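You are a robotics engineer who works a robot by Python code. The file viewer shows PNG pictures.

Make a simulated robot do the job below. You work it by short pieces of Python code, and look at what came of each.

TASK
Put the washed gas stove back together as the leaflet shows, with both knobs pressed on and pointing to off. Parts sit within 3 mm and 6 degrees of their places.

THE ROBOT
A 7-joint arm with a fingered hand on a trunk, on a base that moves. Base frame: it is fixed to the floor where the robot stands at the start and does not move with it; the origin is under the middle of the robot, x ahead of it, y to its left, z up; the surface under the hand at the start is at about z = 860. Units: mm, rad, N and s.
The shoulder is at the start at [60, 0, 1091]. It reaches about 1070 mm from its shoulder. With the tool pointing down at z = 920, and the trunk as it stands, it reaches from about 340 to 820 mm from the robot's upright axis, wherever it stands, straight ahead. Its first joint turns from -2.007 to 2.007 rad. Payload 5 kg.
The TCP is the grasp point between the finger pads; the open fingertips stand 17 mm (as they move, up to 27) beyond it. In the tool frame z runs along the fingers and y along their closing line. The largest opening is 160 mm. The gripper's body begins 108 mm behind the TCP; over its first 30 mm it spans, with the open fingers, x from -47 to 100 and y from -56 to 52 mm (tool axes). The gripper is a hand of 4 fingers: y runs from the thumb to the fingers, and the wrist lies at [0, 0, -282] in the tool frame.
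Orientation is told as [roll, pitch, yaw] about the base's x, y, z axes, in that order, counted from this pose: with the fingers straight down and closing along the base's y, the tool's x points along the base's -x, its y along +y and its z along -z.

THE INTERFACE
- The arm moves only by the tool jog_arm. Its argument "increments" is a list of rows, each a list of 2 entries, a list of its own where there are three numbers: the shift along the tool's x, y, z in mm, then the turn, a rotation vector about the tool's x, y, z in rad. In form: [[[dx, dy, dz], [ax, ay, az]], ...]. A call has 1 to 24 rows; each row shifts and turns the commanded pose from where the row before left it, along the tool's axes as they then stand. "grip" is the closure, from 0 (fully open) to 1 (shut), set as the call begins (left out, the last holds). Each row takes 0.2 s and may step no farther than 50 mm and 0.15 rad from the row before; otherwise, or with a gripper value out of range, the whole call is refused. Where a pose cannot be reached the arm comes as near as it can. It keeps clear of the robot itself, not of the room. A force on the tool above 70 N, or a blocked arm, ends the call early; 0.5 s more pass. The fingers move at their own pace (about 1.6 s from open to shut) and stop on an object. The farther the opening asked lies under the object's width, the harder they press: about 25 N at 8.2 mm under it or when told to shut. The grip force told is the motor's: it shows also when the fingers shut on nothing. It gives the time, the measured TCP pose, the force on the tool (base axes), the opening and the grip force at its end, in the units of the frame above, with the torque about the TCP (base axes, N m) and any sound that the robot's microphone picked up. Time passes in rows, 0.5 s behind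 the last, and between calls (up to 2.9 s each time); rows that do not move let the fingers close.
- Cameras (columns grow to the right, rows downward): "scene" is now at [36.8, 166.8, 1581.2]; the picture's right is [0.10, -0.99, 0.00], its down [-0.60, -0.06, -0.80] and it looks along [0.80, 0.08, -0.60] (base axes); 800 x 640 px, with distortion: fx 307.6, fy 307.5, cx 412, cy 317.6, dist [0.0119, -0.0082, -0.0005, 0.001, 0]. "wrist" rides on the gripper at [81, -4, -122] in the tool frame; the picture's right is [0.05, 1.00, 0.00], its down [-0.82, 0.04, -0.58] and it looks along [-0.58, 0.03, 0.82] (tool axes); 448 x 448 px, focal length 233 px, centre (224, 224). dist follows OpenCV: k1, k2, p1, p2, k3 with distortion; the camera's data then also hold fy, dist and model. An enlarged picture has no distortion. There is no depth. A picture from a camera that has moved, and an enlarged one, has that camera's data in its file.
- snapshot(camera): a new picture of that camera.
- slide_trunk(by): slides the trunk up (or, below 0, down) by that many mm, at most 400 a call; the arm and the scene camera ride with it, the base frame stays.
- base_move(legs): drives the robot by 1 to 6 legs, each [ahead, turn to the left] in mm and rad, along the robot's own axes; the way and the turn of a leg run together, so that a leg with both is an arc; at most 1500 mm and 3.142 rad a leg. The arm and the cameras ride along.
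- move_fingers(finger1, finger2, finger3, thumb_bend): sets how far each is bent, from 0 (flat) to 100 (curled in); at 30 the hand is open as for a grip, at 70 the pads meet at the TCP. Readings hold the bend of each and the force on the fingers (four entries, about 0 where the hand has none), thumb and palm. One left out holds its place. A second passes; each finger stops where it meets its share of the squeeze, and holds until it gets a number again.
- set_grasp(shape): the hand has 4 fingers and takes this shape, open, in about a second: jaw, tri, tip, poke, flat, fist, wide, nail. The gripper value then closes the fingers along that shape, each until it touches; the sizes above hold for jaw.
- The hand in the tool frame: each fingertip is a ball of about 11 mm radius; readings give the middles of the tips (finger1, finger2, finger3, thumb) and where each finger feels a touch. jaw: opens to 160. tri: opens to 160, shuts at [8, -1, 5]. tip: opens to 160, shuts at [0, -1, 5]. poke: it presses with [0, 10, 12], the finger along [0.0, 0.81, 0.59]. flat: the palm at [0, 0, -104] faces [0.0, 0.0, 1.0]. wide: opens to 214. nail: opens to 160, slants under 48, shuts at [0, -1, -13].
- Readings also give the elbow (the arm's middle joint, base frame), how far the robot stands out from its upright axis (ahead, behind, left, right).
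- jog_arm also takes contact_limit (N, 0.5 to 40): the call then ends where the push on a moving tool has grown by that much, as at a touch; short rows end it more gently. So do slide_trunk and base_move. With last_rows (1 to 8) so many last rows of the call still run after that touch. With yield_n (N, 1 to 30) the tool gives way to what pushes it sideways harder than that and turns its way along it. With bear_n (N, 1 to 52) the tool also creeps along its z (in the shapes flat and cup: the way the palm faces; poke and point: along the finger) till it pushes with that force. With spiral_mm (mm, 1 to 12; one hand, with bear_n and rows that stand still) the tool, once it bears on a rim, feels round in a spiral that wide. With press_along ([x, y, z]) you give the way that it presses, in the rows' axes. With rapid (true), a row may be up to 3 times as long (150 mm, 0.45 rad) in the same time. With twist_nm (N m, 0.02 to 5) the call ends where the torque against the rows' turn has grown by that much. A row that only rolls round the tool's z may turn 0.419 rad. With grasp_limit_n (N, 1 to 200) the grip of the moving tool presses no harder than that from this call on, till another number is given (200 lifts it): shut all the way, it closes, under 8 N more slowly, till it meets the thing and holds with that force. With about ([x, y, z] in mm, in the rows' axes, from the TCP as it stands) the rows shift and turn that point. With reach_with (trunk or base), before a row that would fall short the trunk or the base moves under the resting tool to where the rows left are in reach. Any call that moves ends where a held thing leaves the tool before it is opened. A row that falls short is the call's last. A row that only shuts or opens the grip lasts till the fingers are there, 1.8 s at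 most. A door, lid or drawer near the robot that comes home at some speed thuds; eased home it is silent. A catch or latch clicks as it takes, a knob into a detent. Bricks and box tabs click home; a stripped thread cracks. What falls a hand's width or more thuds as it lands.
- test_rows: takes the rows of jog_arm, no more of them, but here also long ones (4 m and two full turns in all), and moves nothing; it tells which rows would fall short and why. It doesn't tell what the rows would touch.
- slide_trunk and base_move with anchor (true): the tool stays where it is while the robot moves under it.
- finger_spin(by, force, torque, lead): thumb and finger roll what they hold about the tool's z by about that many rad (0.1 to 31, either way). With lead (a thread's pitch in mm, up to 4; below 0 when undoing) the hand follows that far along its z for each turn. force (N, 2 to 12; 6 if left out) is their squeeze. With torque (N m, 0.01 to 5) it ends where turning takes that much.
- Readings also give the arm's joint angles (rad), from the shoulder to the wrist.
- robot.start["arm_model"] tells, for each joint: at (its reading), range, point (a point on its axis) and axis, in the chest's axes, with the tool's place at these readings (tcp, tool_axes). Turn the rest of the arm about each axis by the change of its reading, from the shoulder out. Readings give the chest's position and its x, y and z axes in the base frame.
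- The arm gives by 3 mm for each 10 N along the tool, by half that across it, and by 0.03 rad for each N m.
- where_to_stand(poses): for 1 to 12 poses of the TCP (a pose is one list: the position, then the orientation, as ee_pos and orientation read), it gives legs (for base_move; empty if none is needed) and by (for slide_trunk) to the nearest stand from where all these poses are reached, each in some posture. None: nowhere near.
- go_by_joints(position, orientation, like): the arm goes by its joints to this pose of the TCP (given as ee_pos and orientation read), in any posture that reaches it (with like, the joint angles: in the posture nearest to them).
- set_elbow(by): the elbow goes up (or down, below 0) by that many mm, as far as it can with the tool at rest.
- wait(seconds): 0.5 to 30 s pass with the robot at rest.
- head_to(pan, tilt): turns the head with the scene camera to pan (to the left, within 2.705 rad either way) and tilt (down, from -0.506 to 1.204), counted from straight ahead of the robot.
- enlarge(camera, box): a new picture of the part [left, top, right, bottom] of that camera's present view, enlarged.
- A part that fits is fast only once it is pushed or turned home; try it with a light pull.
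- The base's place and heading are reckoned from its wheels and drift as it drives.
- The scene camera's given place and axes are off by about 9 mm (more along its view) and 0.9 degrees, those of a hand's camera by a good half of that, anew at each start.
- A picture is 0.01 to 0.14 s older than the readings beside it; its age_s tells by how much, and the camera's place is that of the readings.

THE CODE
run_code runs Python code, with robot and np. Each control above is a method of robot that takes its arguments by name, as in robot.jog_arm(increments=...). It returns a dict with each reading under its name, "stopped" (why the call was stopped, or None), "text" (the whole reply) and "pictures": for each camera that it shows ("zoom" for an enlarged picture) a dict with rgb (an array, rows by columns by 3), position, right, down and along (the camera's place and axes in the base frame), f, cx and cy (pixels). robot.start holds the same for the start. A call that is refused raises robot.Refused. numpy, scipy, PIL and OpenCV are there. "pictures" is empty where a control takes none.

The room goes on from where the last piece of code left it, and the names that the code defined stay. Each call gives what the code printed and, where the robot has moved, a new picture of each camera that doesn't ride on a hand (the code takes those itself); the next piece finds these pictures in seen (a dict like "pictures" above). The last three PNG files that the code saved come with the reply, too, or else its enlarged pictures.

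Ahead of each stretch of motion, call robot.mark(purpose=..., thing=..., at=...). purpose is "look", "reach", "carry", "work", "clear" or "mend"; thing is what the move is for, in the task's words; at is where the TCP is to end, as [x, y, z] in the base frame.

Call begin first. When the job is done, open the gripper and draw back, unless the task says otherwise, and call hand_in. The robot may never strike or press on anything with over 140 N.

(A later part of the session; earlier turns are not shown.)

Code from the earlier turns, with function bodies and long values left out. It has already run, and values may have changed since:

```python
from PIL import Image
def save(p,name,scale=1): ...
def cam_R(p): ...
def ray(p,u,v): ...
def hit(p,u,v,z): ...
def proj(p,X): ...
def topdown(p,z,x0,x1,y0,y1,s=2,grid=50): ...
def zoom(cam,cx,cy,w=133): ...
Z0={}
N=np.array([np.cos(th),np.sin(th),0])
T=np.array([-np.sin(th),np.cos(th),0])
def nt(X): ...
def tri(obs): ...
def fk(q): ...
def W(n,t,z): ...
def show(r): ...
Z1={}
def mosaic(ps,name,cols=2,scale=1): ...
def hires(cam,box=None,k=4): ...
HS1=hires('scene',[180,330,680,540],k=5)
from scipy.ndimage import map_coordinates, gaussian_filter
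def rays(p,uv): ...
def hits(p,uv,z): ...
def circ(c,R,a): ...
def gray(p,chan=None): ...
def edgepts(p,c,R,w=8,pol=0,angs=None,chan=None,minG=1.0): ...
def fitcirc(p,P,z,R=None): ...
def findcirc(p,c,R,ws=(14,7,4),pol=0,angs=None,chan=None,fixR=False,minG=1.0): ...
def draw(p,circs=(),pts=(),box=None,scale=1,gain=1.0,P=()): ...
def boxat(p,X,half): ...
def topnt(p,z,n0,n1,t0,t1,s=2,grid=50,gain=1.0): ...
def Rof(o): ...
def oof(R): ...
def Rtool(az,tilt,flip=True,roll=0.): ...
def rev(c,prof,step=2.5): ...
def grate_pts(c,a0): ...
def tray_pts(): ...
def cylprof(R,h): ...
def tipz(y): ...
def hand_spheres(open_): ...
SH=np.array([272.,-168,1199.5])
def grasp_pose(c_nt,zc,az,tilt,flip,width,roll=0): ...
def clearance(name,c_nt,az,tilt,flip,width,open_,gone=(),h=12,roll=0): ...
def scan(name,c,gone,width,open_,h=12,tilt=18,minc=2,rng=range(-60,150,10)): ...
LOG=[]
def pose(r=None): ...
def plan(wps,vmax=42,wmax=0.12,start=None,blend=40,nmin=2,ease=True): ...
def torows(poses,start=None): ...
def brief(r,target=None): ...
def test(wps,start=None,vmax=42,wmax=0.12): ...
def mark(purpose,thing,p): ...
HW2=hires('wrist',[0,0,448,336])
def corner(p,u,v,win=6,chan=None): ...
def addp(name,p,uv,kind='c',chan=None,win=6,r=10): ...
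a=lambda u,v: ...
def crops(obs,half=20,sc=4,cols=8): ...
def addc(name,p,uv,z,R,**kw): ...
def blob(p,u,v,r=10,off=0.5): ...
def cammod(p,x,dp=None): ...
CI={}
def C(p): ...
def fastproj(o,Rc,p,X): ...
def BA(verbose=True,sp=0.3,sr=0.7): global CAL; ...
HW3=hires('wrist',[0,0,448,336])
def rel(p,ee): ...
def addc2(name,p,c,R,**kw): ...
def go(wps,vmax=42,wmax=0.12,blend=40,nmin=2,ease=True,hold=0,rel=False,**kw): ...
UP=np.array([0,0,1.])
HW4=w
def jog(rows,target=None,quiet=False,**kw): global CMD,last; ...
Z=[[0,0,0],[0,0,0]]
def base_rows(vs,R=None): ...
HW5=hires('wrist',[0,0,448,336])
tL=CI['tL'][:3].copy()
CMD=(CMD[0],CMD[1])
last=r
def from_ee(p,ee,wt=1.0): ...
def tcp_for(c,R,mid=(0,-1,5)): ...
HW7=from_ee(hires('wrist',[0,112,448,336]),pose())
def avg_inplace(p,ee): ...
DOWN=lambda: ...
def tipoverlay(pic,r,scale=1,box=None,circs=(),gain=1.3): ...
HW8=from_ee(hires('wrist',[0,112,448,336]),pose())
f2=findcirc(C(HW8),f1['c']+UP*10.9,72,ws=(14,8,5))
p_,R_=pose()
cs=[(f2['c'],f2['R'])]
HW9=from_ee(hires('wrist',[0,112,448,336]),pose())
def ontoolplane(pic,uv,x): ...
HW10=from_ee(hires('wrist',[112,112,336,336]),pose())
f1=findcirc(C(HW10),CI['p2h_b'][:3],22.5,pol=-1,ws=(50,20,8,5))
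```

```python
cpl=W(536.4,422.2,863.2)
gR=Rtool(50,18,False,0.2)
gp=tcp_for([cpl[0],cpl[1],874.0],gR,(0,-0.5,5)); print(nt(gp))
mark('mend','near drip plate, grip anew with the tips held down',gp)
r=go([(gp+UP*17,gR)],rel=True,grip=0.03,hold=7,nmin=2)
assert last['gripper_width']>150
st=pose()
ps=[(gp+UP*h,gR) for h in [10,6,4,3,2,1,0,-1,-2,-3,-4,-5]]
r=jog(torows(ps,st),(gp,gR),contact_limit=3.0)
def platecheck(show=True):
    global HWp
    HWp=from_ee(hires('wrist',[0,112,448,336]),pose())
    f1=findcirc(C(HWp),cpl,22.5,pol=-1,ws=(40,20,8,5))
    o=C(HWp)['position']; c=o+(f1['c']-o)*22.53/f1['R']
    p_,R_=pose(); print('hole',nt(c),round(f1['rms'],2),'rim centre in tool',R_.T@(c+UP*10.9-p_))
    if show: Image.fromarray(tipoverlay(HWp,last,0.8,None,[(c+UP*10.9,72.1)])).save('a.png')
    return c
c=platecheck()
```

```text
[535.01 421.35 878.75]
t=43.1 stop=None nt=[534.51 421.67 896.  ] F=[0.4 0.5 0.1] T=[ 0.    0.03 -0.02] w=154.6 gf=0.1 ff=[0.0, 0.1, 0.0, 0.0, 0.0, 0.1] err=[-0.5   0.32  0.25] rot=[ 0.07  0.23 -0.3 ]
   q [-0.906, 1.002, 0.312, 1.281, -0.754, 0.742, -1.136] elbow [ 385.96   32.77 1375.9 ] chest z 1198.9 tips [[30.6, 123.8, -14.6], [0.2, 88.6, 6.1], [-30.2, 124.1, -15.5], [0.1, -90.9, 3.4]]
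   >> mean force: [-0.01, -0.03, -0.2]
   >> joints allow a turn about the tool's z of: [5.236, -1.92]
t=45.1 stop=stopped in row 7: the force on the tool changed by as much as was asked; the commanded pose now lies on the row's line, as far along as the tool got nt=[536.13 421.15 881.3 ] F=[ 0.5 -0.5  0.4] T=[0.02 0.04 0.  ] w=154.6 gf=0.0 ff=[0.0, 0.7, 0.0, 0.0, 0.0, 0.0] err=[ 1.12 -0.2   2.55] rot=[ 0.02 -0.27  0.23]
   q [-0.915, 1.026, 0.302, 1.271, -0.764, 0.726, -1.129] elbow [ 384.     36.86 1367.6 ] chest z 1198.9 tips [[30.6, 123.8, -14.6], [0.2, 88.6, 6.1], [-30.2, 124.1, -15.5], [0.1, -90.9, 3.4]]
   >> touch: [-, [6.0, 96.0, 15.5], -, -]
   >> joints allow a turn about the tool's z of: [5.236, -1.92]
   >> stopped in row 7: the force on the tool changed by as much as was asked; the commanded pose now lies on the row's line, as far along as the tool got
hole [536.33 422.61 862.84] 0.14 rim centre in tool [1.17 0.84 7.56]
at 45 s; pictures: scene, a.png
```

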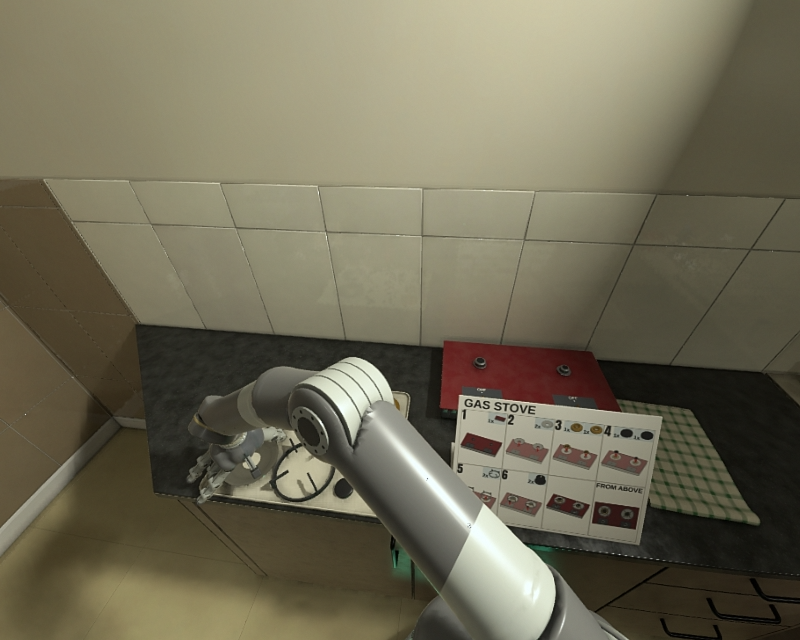

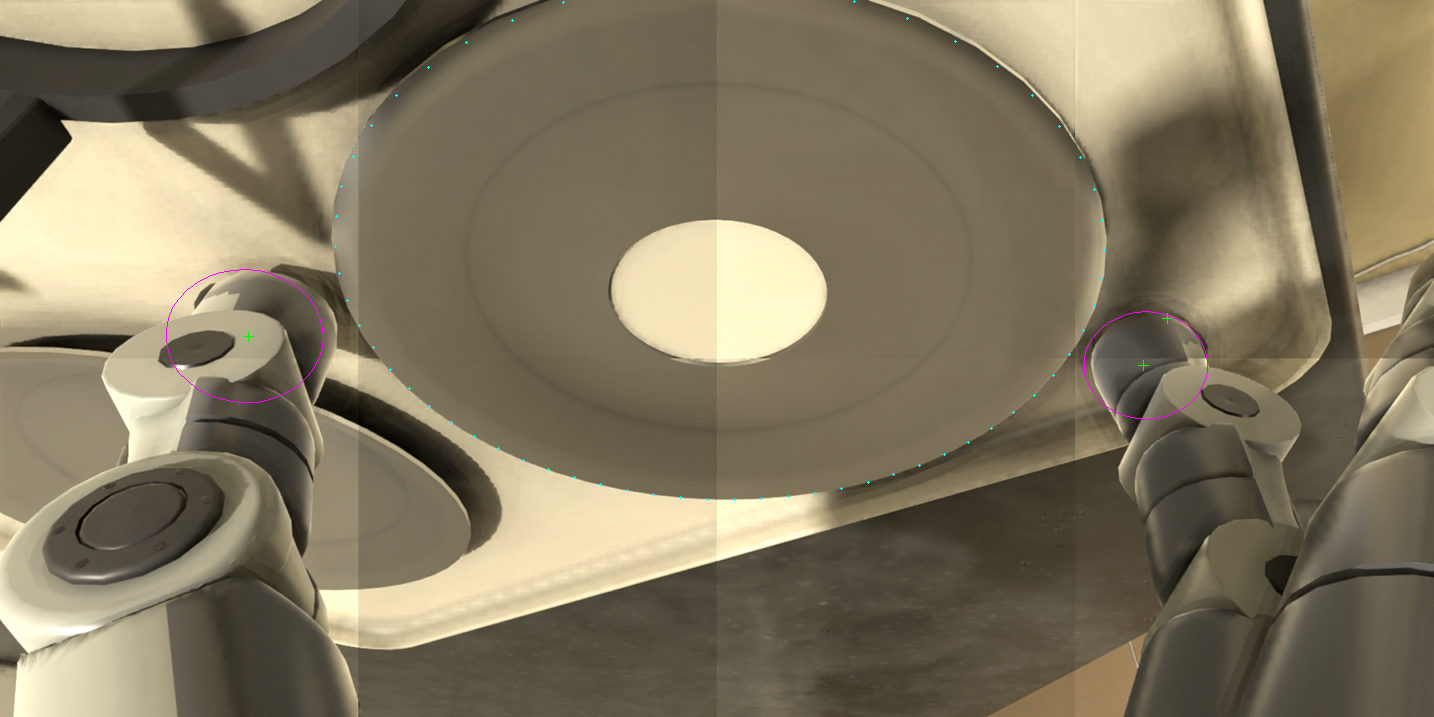

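```python
r=jog([[[0,0,0],[-0.008,0,0]]]+[Z]*6,grip=1.0,grasp_limit_n=5,bear_n=6,press_along=DOWN())
r=jog([Z]*8,bear_n=15,press_along=DOWN())
print(last['bend']); c=platecheck()
```

```text
t=47.0 stop=None nt=[532.64 421.54 880.7 ] F=[-2.6  0.1  6.4] T=[ 0.03  0.2  -0.05] w=130.6 gf=1.2 ff=[0.0, 4.5, 0.0, 0.0, 2.7, 0.0]
   q [-0.909, 1.026, 0.309, 1.276, -0.759, 0.712, -1.127] elbow [ 388.07   36.57 1367.7 ] chest z 1198.9 tips [[30.6, 123.8, -14.6], [0.1, 74.9, 4.7], [-30.2, 124.1, -15.5], [-0.4, -85.6, 4.3]]
   >> mean force: [-1.33, 0.08, 4.21]
   >> touch: [-, [5.2, 78.1, 14.6], -, [4.9, -87.8, 11.6]]
   >> joints allow a turn about the tool's z of: [5.236, -1.92]
t=49.1 stop=None nt=[532.75 421.28 881.1 ] F=[-2.4 -0.5 14.6] T=[-0.01  0.11 -0.03] w=134.3 gf=4.7 ff=[1.4, 9.7, 0.1, 0.1, 7.1, 0.1]
   q [-0.909, 1.028, 0.307, 1.276, -0.759, 0.71, -1.126] elbow [ 388.07   36.57 1367.7 ] chest z 1198.2 tips [[29.2, 109.8, -3.8], [0.1, 74.9, 4.7], [-30.5, 100.5, 2.3], [0.3, -85.0, 3.3]]
   >> mean force: [-1.98, -0.94, 14.07]
   >> touch: [[25.2, 103.3, 0.2], [5.9, 77.7, 15.4], -, [6.8, -92.2, 13.4]]
   >> joints allow a turn about the tool's z of: [5.236, -1.92]
[13.0, 38.0, 23.0, 34.0]
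hole [535.21 421.47 862.37] 0.14 rim centre in tool [ 0.84 -1.81  7.96]
at 49 s; pictures: scene, a.png
```

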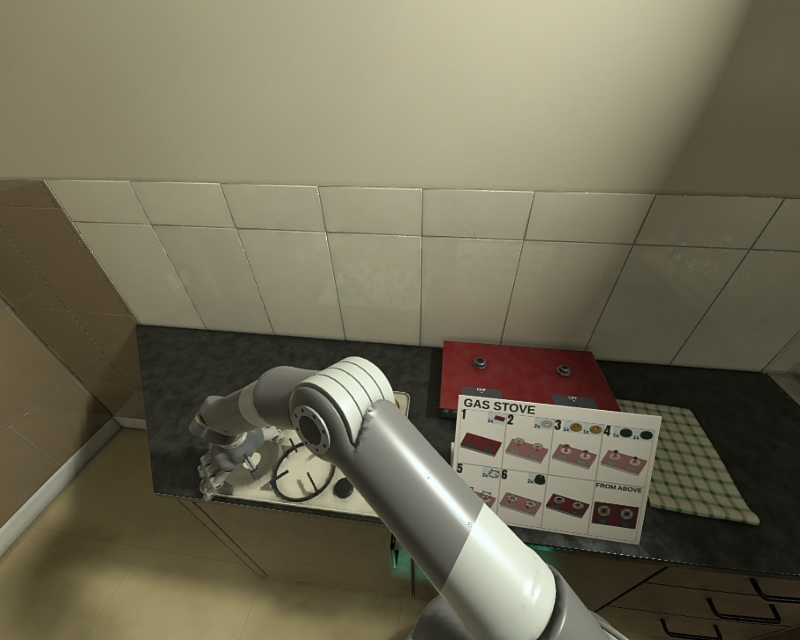

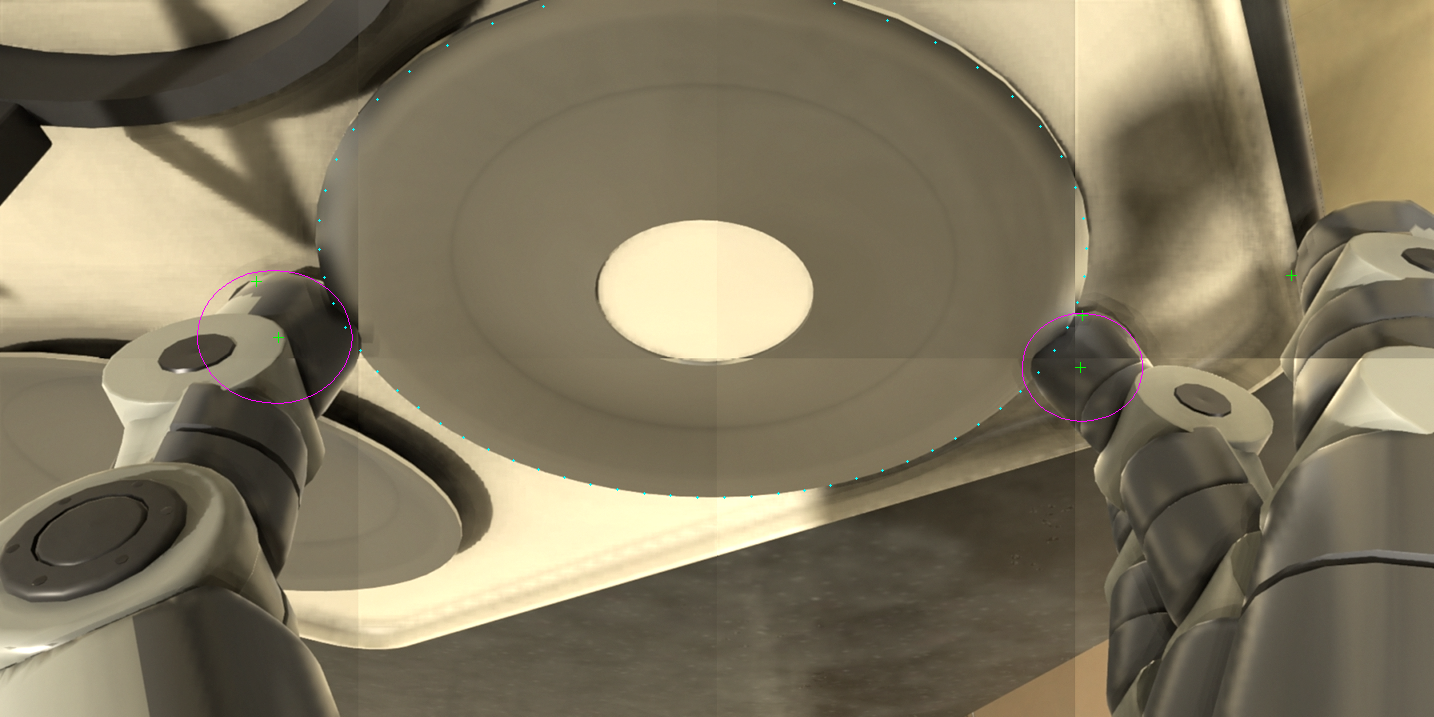

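```python
r=robot.move_fingers(finger1=0,finger3=0); last=r; LOG.append({k:v for k,v in r.items() if k!='pictures'}); brief(r); print(r['bend'],r['shape'])
```

```text
t=50.0 stop=None nt=[533.16 421.23 881.3 ] F=[-1.7  0.5 14. ] T=[ 0.02  0.11 -0.04] w=192.5 gf=7.8 ff=[0.0, 8.7, 0.0, 0.1, 6.7, 0.0]
   q [-0.909, 1.028, 0.305, 1.276, -0.761, 0.71, -1.124] elbow [ 388.07   36.57 1367.7 ] chest z 1198.2 tips [[30.1, 121.0, -10.7], [0.1, 75.3, 4.7], [-30.4, 108.9, -3.1], [0.6, -83.6, 2.8]]
   >> mean force: [-2.06, -0.03, 14.8]
   >> touch: [-, [5.7, 78.7, 15.5], -, [6.4, -89.2, 13.2]]
[5.0, 37.0, 15.0, 36.0] fingers
at 50 s; pictures: scene
```

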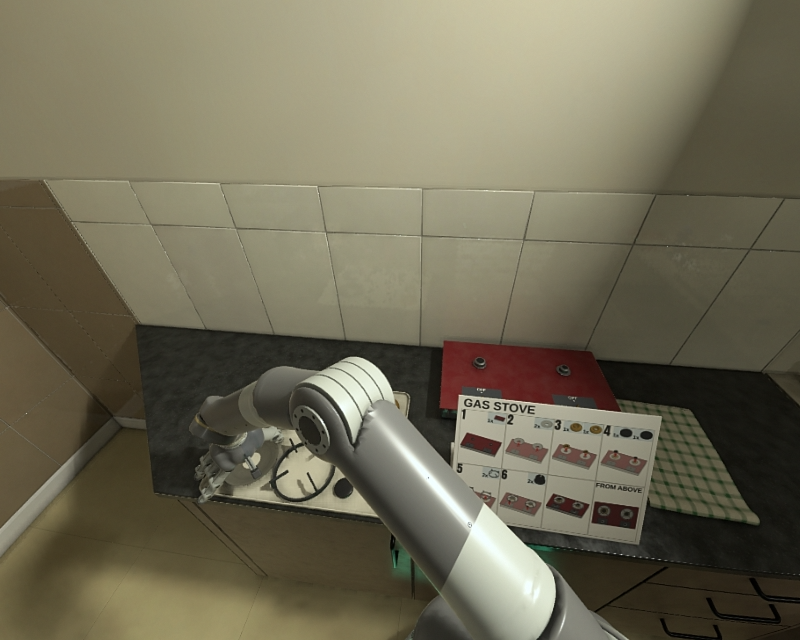

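```python
def mf(**kw):
    global last
    r=robot.move_fingers(**kw); last=r; LOG.append({k:v for k,v in r.items() if k!='pictures'}); brief(r); print('   bend',r['bend']); return r
print(last['text'].split('\n')[1:3])
r=jog([Z,Z,Z],grasp_limit_n=20,bear_n=10,press_along=DOWN())
r=mf(finger1=0,finger2=60,finger3=0,thumb_bend=60)
c=platecheck()
```

```text
['ee_pos: [344.8, 585.5, 881.3]', 'orientation: [0.003, -0.321, 1.247]']
t=50.8 stop=None nt=[533.23 421.42 881.2 ] F=[-2.3 -0.1 10.7] T=[ 0.03  0.11 -0.04] w=193.5 gf=6.0 ff=[0.0, 6.5, 0.0, 0.0, 5.1, 0.0]
   q [-0.908, 1.028, 0.309, 1.274, -0.759, 0.712, -1.129] elbow [ 390.19   38.43 1366.5 ] chest z 1198.2 tips [[30.6, 121.8, -12.4], [0.1, 75.3, 4.7], [-30.2, 125.9, -16.2], [0.6, -83.6, 2.8]]
   >> mean force: [-1.05, -0.1, 11.17]
   >> touch: [-, [5.3, 78.5, 15.0], -, [5.8, -88.1, 11.9]]
   >> joints allow a turn about the tool's z of: [5.236, -1.92]
t=51.8 stop=None nt=[533.8  420.66 880.1 ] F=[ 0.4 -0.8 10. ] T=[ 0.   -0.09 -0.07] w=191.7 gf=8.3 ff=[0.0, 7.9, 0.0, 0.1, 8.8, 0.0]
   q [-0.911, 1.026, 0.304, 1.276, -0.763, 0.714, -1.126] elbow [ 387.64   37.38 1370.8 ] chest z 1198.2 tips [[30.6, 121.8, -12.4], [0.1, 75.3, 4.7], [-30.2, 128.0, -17.2], [-0.2, -82.1, 4.3]]
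   >> mean force: [-0.37, -0.69, 9.83]
   >> touch: [-, [4.1, 74.8, 11.9], -, [3.9, -81.5, 11.5]]
   bend [3.0, 37.0, 0.0, 36.0]
hole [534.69 421.95 861.44] 0.14 rim centre in tool [0.94 0.15 7.86]
at 52 s; pictures: scene, a.png
```

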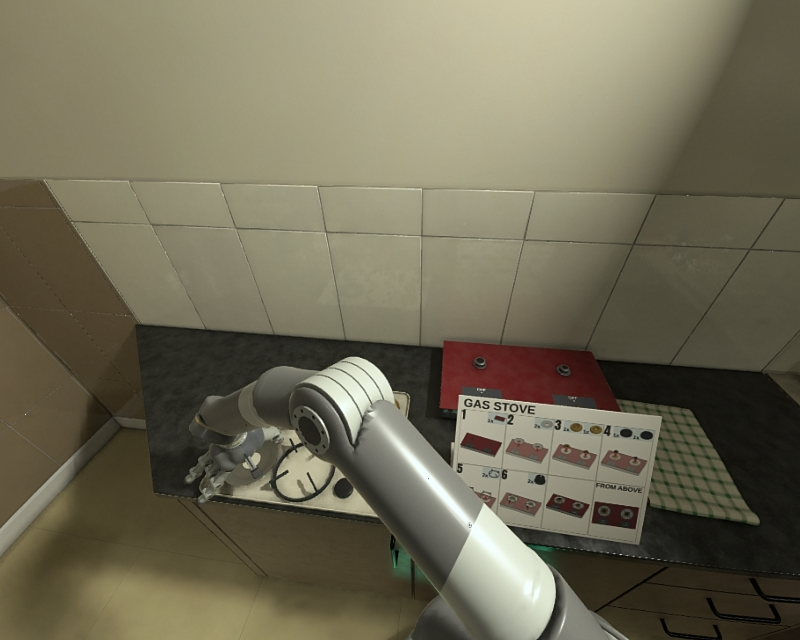

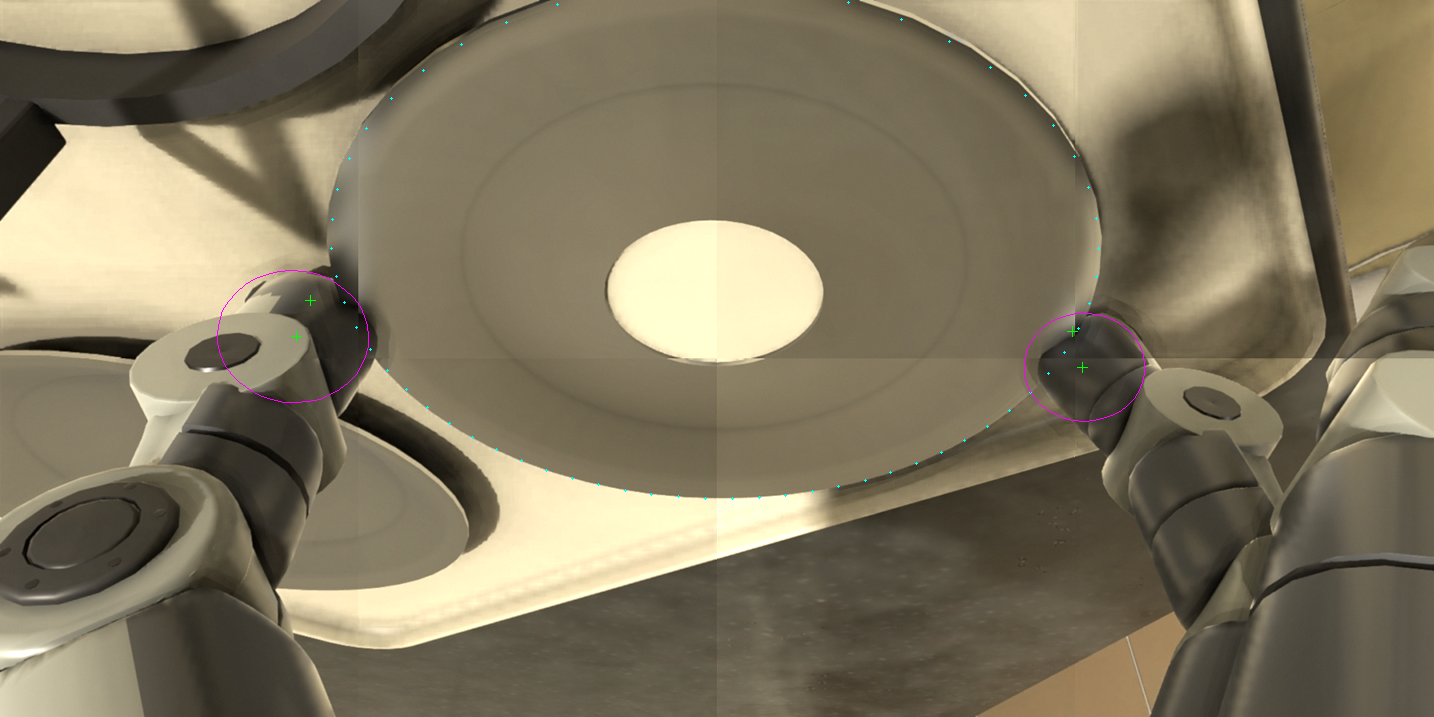

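```python
print(nt(CMD[0]))
r=jog(base_rows([UP*1.5,UP*1.5,UP*1.2,UP*1.0])+[Z]*3)
c=platecheck()
```

```text
[533.23 421.42 881.2 ]
t=53.3 stop=None nt=[534.14 420.42 880.4 ] F=[0.5 0.7 3. ] T=[ 0.01 -0.04 -0.06] w=191.0 gf=6.7 ff=[0.0, 6.7, 0.0, 0.1, 7.3, 0.1]
   q [-0.911, 1.026, 0.305, 1.274, -0.761, 0.721, -1.129] elbow [ 387.64   37.38 1370.8 ] chest z 1199.4 tips [[30.6, 121.8, -12.4], [0.1, 75.3, 4.7], [-30.2, 128.0, -17.2], [-0.2, -82.1, 4.3]]
   >> mean force: [0.47, -0.74, 2.6]
   >> touch: [-, [1.2, 69.6, 6.8], -, [1.1, -72.8, 6.8]]
   >> joints allow a turn about the tool's z of: [5.236, -1.92]
hole [534.71 421.86 861.54] 0.14 rim centre in tool [1.08 0.51 8.02]
at 53 s; pictures: scene, a.png
```

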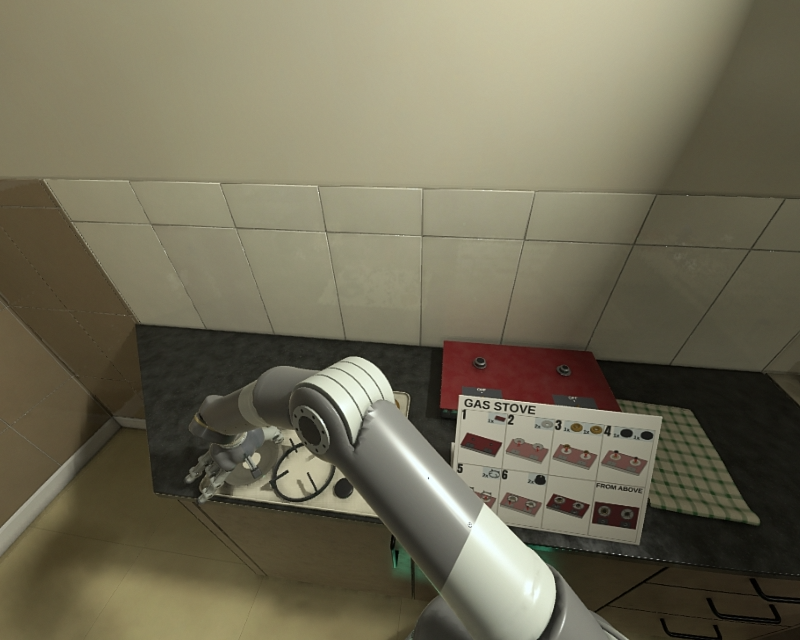

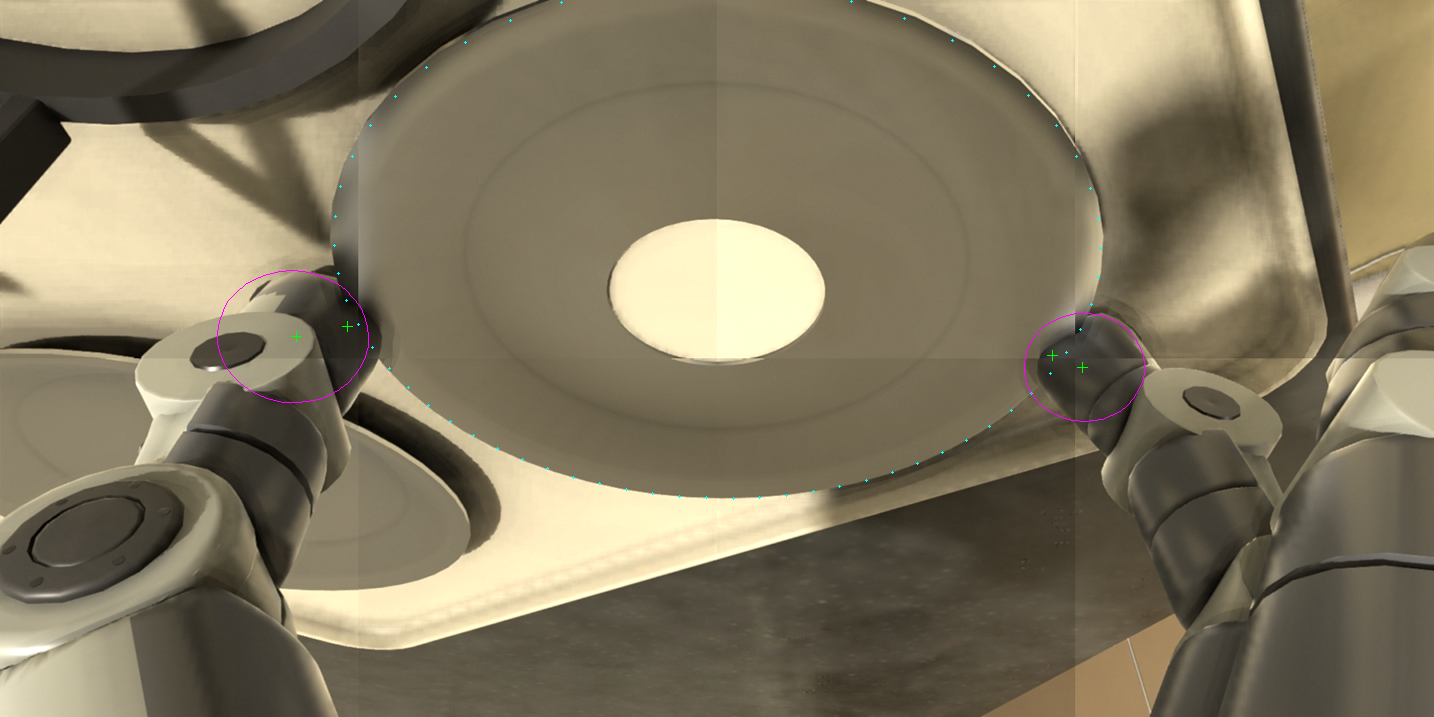

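```python
r=jog(base_rows([UP*2]*4)+[Z]*4)
cpl=cpl+UP*5
c=platecheck()
```

```text
t=55.0 stop=None nt=[537.08 419.17 891.2 ] F=[ 1.6 -0.5  4.5] T=[-0.05 -0.13 -0.04] w=183.7 gf=2.5 ff=[0.0, 1.6, 0.0, 0.1, 3.9, 0.0]
   q [-0.909, 1.009, 0.307, 1.281, -0.761, 0.731, -1.136] elbow [ 384.66   36.07 1370.4 ] chest z 1199.4 tips [[30.6, 121.8, -12.4], [0.2, 65.7, 5.5], [-30.2, 128.0, -17.2], [0.1, -73.5, 5.8]]
   >> mean force: [1.6, -0.8, 5.06]
   >> touch: [-, [2.9, 66.0, 15.2], -, [2.8, -70.1, 16.4]]
   >> joints allow a turn about the tool's z of: [5.236, -1.92]
hole [537.14 421.77 862.99] 0.13 rim centre in tool [ 3.46  1.71 17.07]
at 55 s; pictures: scene, a.png
```

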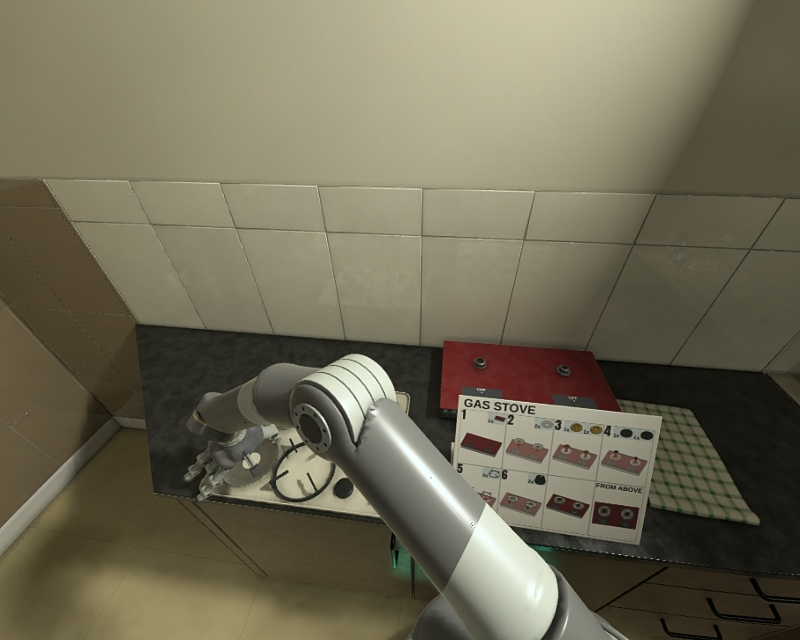

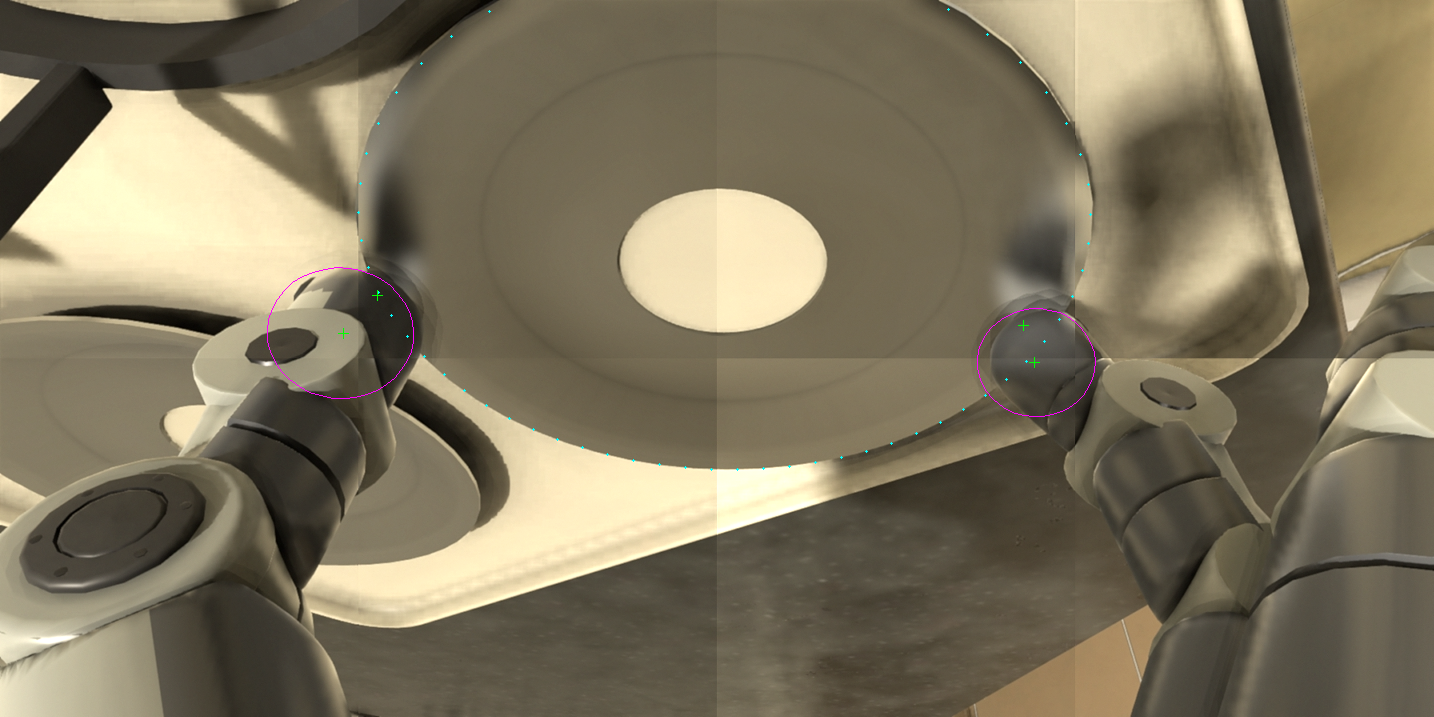

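```python
def profile_edge(p,z,ns,t0,t1):
    q=C(p); out=[]
    for n_ in ns:
        ts=np.arange(t0,t1,0.1); uv=proj(q,n_*N+ts[:,None]*T+UP*z)-.5
        if uv.min()<0 or uv[:,0].max()>p['rgb'].shape[1] or uv[:,1].max()>p['rgb'].shape[0]: out.append(np.nan); continue
        g=map_coordinates(gray(p),[uv[:,1],uv[:,0]],order=1); out.append(ts[np.argmin(np.gradient(gaussian_filter(g,3)))])
    return np.array(out)
for nm,p in (('scene',HS1),('Z1p2',Z1['p2']),('Z0p2',Z0['p2']),('HW2',HW2),('HW3',HW3),('HW4',HW4),('HW5',from_ee(HW5,pose(LOG[3]),0.5)),('HWp',HWp)):
    q=C(p); o=nt(q['position']); e=profile_edge(p,874.1,[500,520,540,560,580],505,535)
    print(nm,e,'cot',round((516-o[1])/(o[2]-874),2))
ims=[topnt(C(p),874.1,420,640,400,540,s=3.5,grid=20,gain=1.2) for p in (Z1['p2'],HW3,HW4)]
mosaic(ims,'a.png',3)
zz=zoom('scene',385,510,50); save(zz,'b.png')
zz=zoom('scene',405,400,50); save(zz,'c.png')
```

```text
scene [512.8 513.2 513.7 514.1 514.5] cot 0.74
Z1p2 [513.  513.4 513.8 514.2 514.7] cot 0.74
Z0p2 [513.6 514.  514.4 514.9 515.3] cot 0.52
HW2 [  nan 513.1 513.5 514.  514.6] cot 1.18
HW3 [513.1 513.5 514.  514.3 514.7] cot 1.17
HW4 [513.  513.4 513.8 514.1 514.5] cot 1.96
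HW5 [514.5 515.  515.4 515.9 516.3] cot 1.94
HWp [512.3 512.7 513.2 513.5 514. ] cot 1.83
at 55 s; pictures: a.png, b.png, c.png
```

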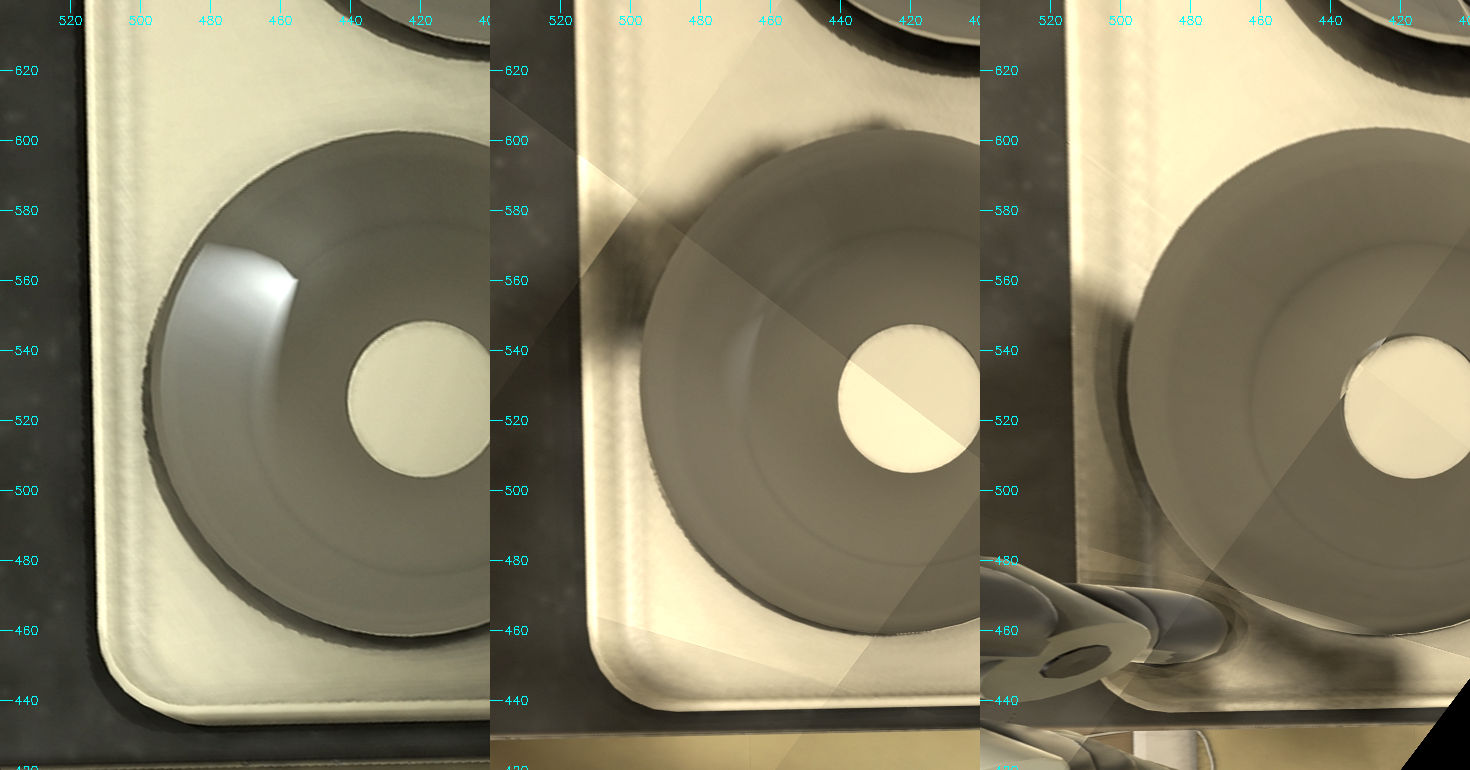

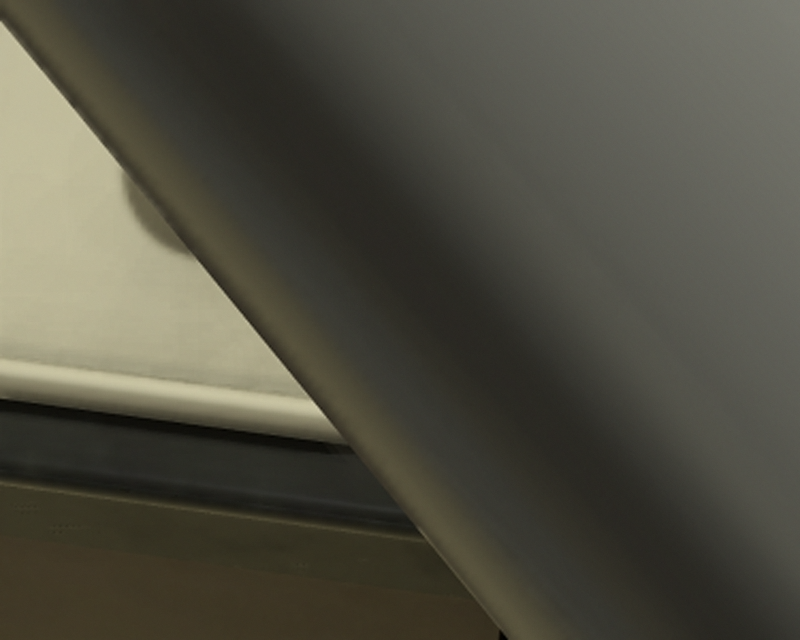

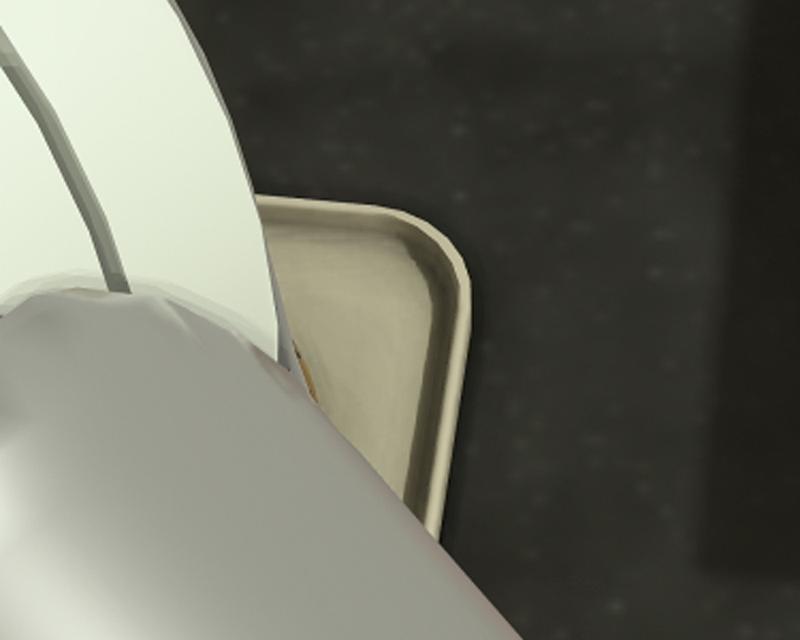

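```python
r=robot.wait(seconds=0.5); last=r; brief(r); print(r['bend'])
cpl=W(537,421.8,863); c=platecheck()
```

```text
t=55.5 stop=None nt=[536.9  419.25 891.2 ] F=[2.2 0.1 4.9] T=[-0.02 -0.17  0.01] w=183.3 gf=2.6 ff=[0.0, 1.6, 0.1, 0.0, 3.9, 0.0]
   q [-0.909, 1.009, 0.307, 1.281, -0.763, 0.731, -1.136] elbow [ 384.66   36.07 1370.4 ] chest z 1199.4 tips [[30.6, 121.8, -12.4], [0.2, 65.7, 5.5], [-30.2, 128.0, -17.2], [0.1, -73.5, 5.8]]
   >> mean force: [1.96, -0.6, 4.93]
   >> touch: [-, [2.7, 65.6, 15.6], -, [3.0, -70.0, 16.6]]
[3.0, 42.0, 0.0, 39.0]
hole [537.09 421.71 862.94] 0.14 rim centre in tool [ 3.49  1.54 17.11]
at 56 s; pictures: scene, a.png
```

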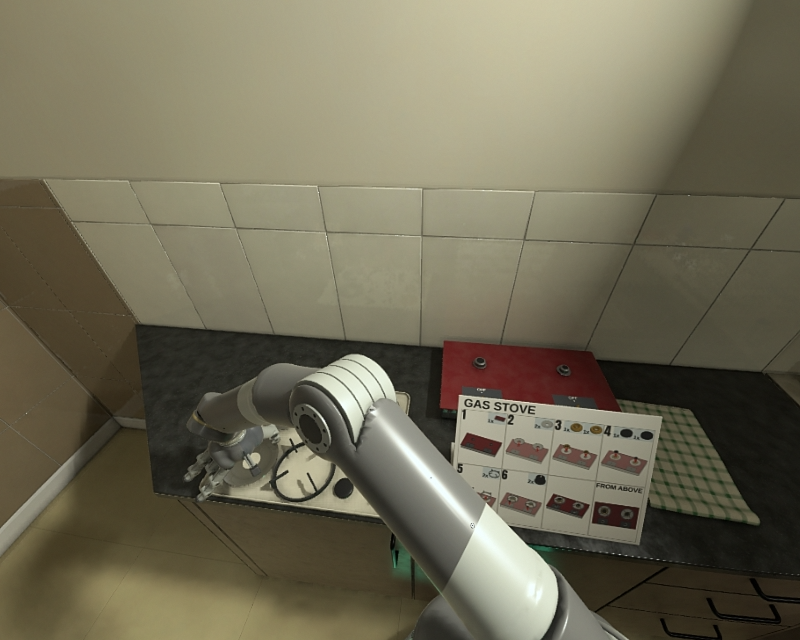

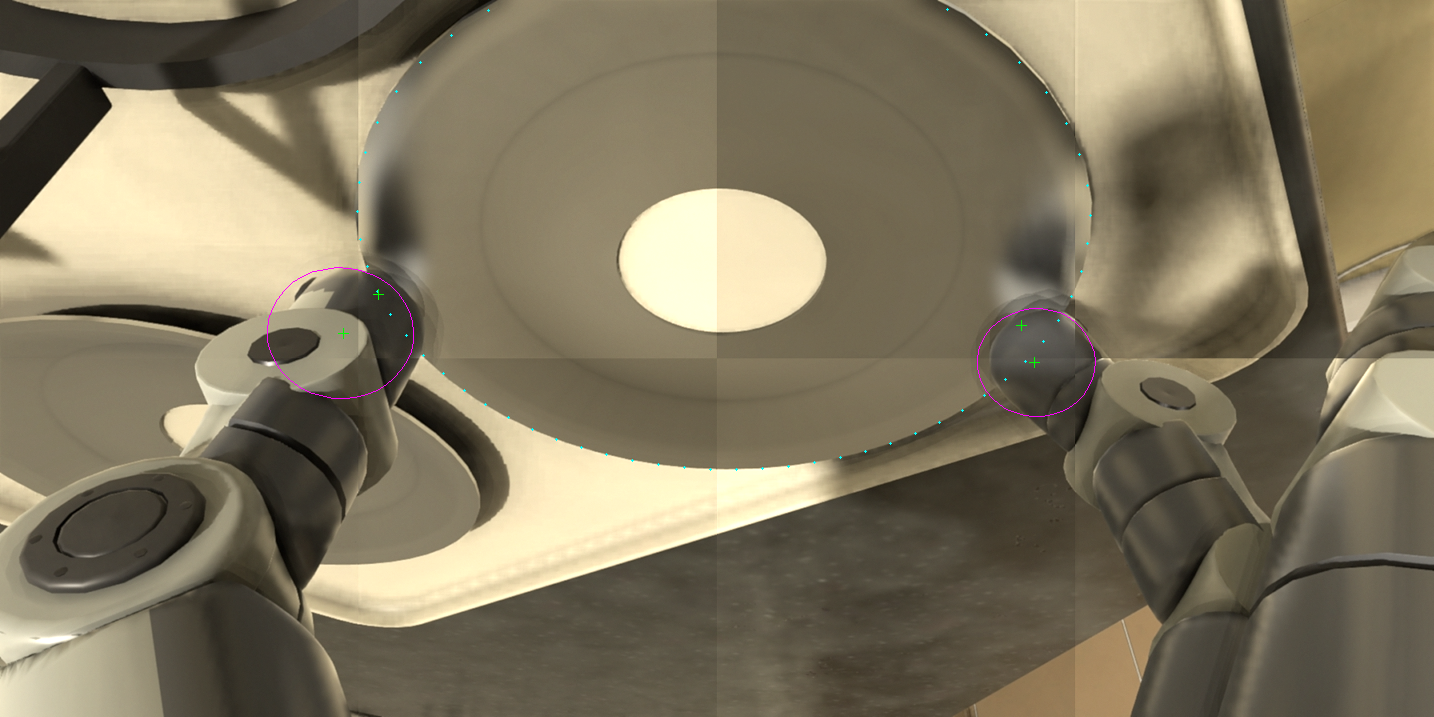

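```python
mark('work','near drip plate, slide it to the tray wall',pose()[0]+W(13,9,0))
r=jog(base_rows([W(13,9,-1.0)/5]*5)+[Z]*3)
cpl=W(549,430,863); c=platecheck()
mfv=np.array(last['mean force']); print(nt(mfv))
```

```text
t=57.2 stop=None nt=[544.81 429.69 890.7 ] F=[-3.4 -1.9  6.9] T=[-0.12 -0.24 -0.12] w=180.4 gf=5.3 ff=[0.1, 5.3, 0.0, 0.0, 5.4, 0.1]
   q [-0.908, 1.044, 0.314, 1.21, -0.761, 0.775, -1.18] elbow [ 391.01   39.72 1361.5 ] chest z 1199.4 tips [[30.6, 121.8, -12.4], [0.8, 64.4, 5.9], [-30.2, 128.0, -17.2], [-0.4, -69.8, 7.4]]
   >> mean force: [-3.86, -1.58, 6.47]
   >> touch: [-, [-1.1, 65.7, 17.5], -, [2.5, -70.6, 16.7]]
   >> joints allow a turn about the tool's z of: [5.236, -1.92]
hole [538.2  423.69 861.84] 0.11 rim centre in tool [14.    1.36 14.3 ]
[-4.17 -0.08  6.47]
at 57 s; pictures: scene, a.png
```

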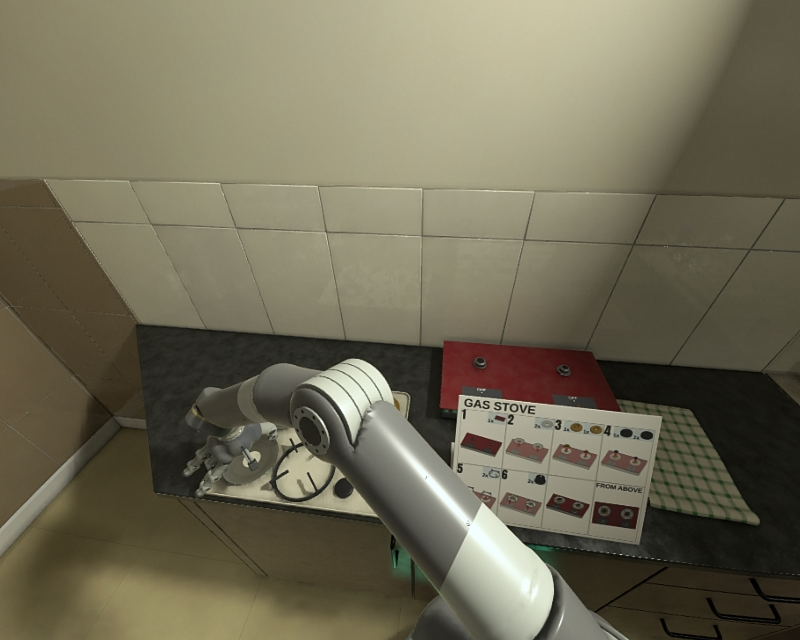

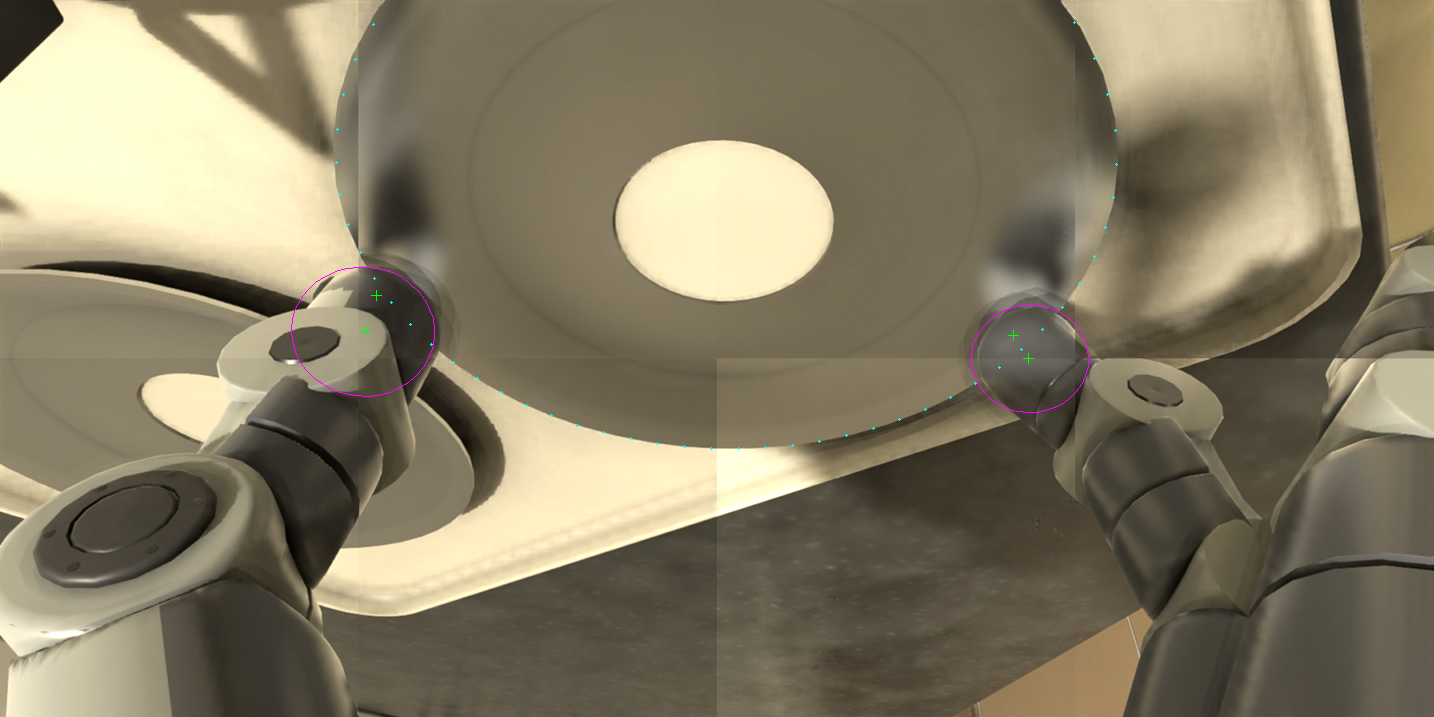

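```python
def skew_pose(c,az,tilt,flip=False,Rp=59.,roll=None,hP=3.0,Ptool=(30,10,20.5)):
    A=np.array([0,-87,4.]); B=np.array([-30,85,6.])
    best=min(np.arange(-5,5,0.05),key=lambda r_:abs((Rtool(az,tilt,flip,r_)@(A-B))[2])) if roll is None else roll
    R=Rtool(az,tilt,flip,best); u=R@(B-A); u[2]=0; u/=np.linalg.norm(u); d=np.cross(u,UP); P=R@np.array(Ptool,float)
    if d@(P-R@A)<0: d=-d
    m=R@(A+B)/2
    p=np.array([c[0],c[1],0.])+d*(Rp-P@d)-u*(m@u); p[2]=ZF+hP-P[2]
    return p,R,dict(roll=best,line=(p+m-c)@d,h=(p+m)[2]-ZF,Pu=(p+P-c)@u,d=d,u=u)
ZF=864.0   # tray floor as the fingertips feel it
cpl=W(537.8,423.2,863.2)
gp,gR,inf=skew_pose(cpl,50,11.5); print(nt(gp),inf,np.linalg.norm(gp-282*gR[:,2]-SH))
mark('mend','near drip plate, tip it up and pinch the raised rim',gp)
r=go([(pose()[0]+UP*15,pose()[1]),(gp+UP*32,gR)],vmax=20,wmax=0.05,grip=0.0,rel=True)
r=mf(finger1=71,finger2=3,finger3=30,thumb_bend=30)
HWp=from_ee(hires('wrist',[0,0,448,336]),pose()); save(HWp,'a.png',0.8)
```

```text
[513.96 401.11 893.29] {'roll': np.float64(1.3499999999999774), 'line': np.float64(16.81493361788994), 'h': np.float64(27.410128760904513), 'Pu': np.float64(3.288736567898352), 'd': array([-0.48, -0.88,  0.  ]), 'u': array([-0.88,  0.48,  0.  ])} 678.4480871776525
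t=58.7 stop=None nt=[516.48 400.35 921.9 ] F=[0.  0.6 0.6] T=[-0.04 -0.02  0.02] w=159.8 gf=0.1 ff=[0.0, 0.0, 0.0, 0.0, 0.0, 0.0] err=[ 2.52 -0.76 -3.39] rot=[0.19 0.15 0.06]
   q [-0.897, 0.967, 0.346, 1.257, -0.74, 0.944, -1.265] elbow [ 383.08   28.96 1388.8 ] chest z 1199.4 tips [[29.6, 120.8, -11.7], [0.3, 89.8, 6.5], [-30.2, 123.5, -13.6], [0.8, -92.9, 4.2]]
   >> joints allow a turn about the tool's z of: [5.411, -1.92]
t=60.0 stop=None nt=[517.04 400.67 921.4 ] F=[-0.2 -0.2  0.2] T=[-0.01  0.02 -0.01] w=163.7 gf=0.0 ff=[0.1, 0.0, 0.1, 0.0, 0.0, 0.1]
   q [-0.897, 0.969, 0.346, 1.253, -0.74, 0.948, -1.267] elbow [ 381.25   26.99 1387.1 ] chest z 1199.4 tips [[30.2, 82.8, 11.9], [0.1, 121.4, -12.0], [-30.0, 97.5, 3.7], [0.0, -93.6, 3.5]]
   >> mean force: [0.07, -0.02, -0.04]
   bend [32.0, 5.0, 24.0, 22.0]
at 60 s; pictures: scene, a.png
```

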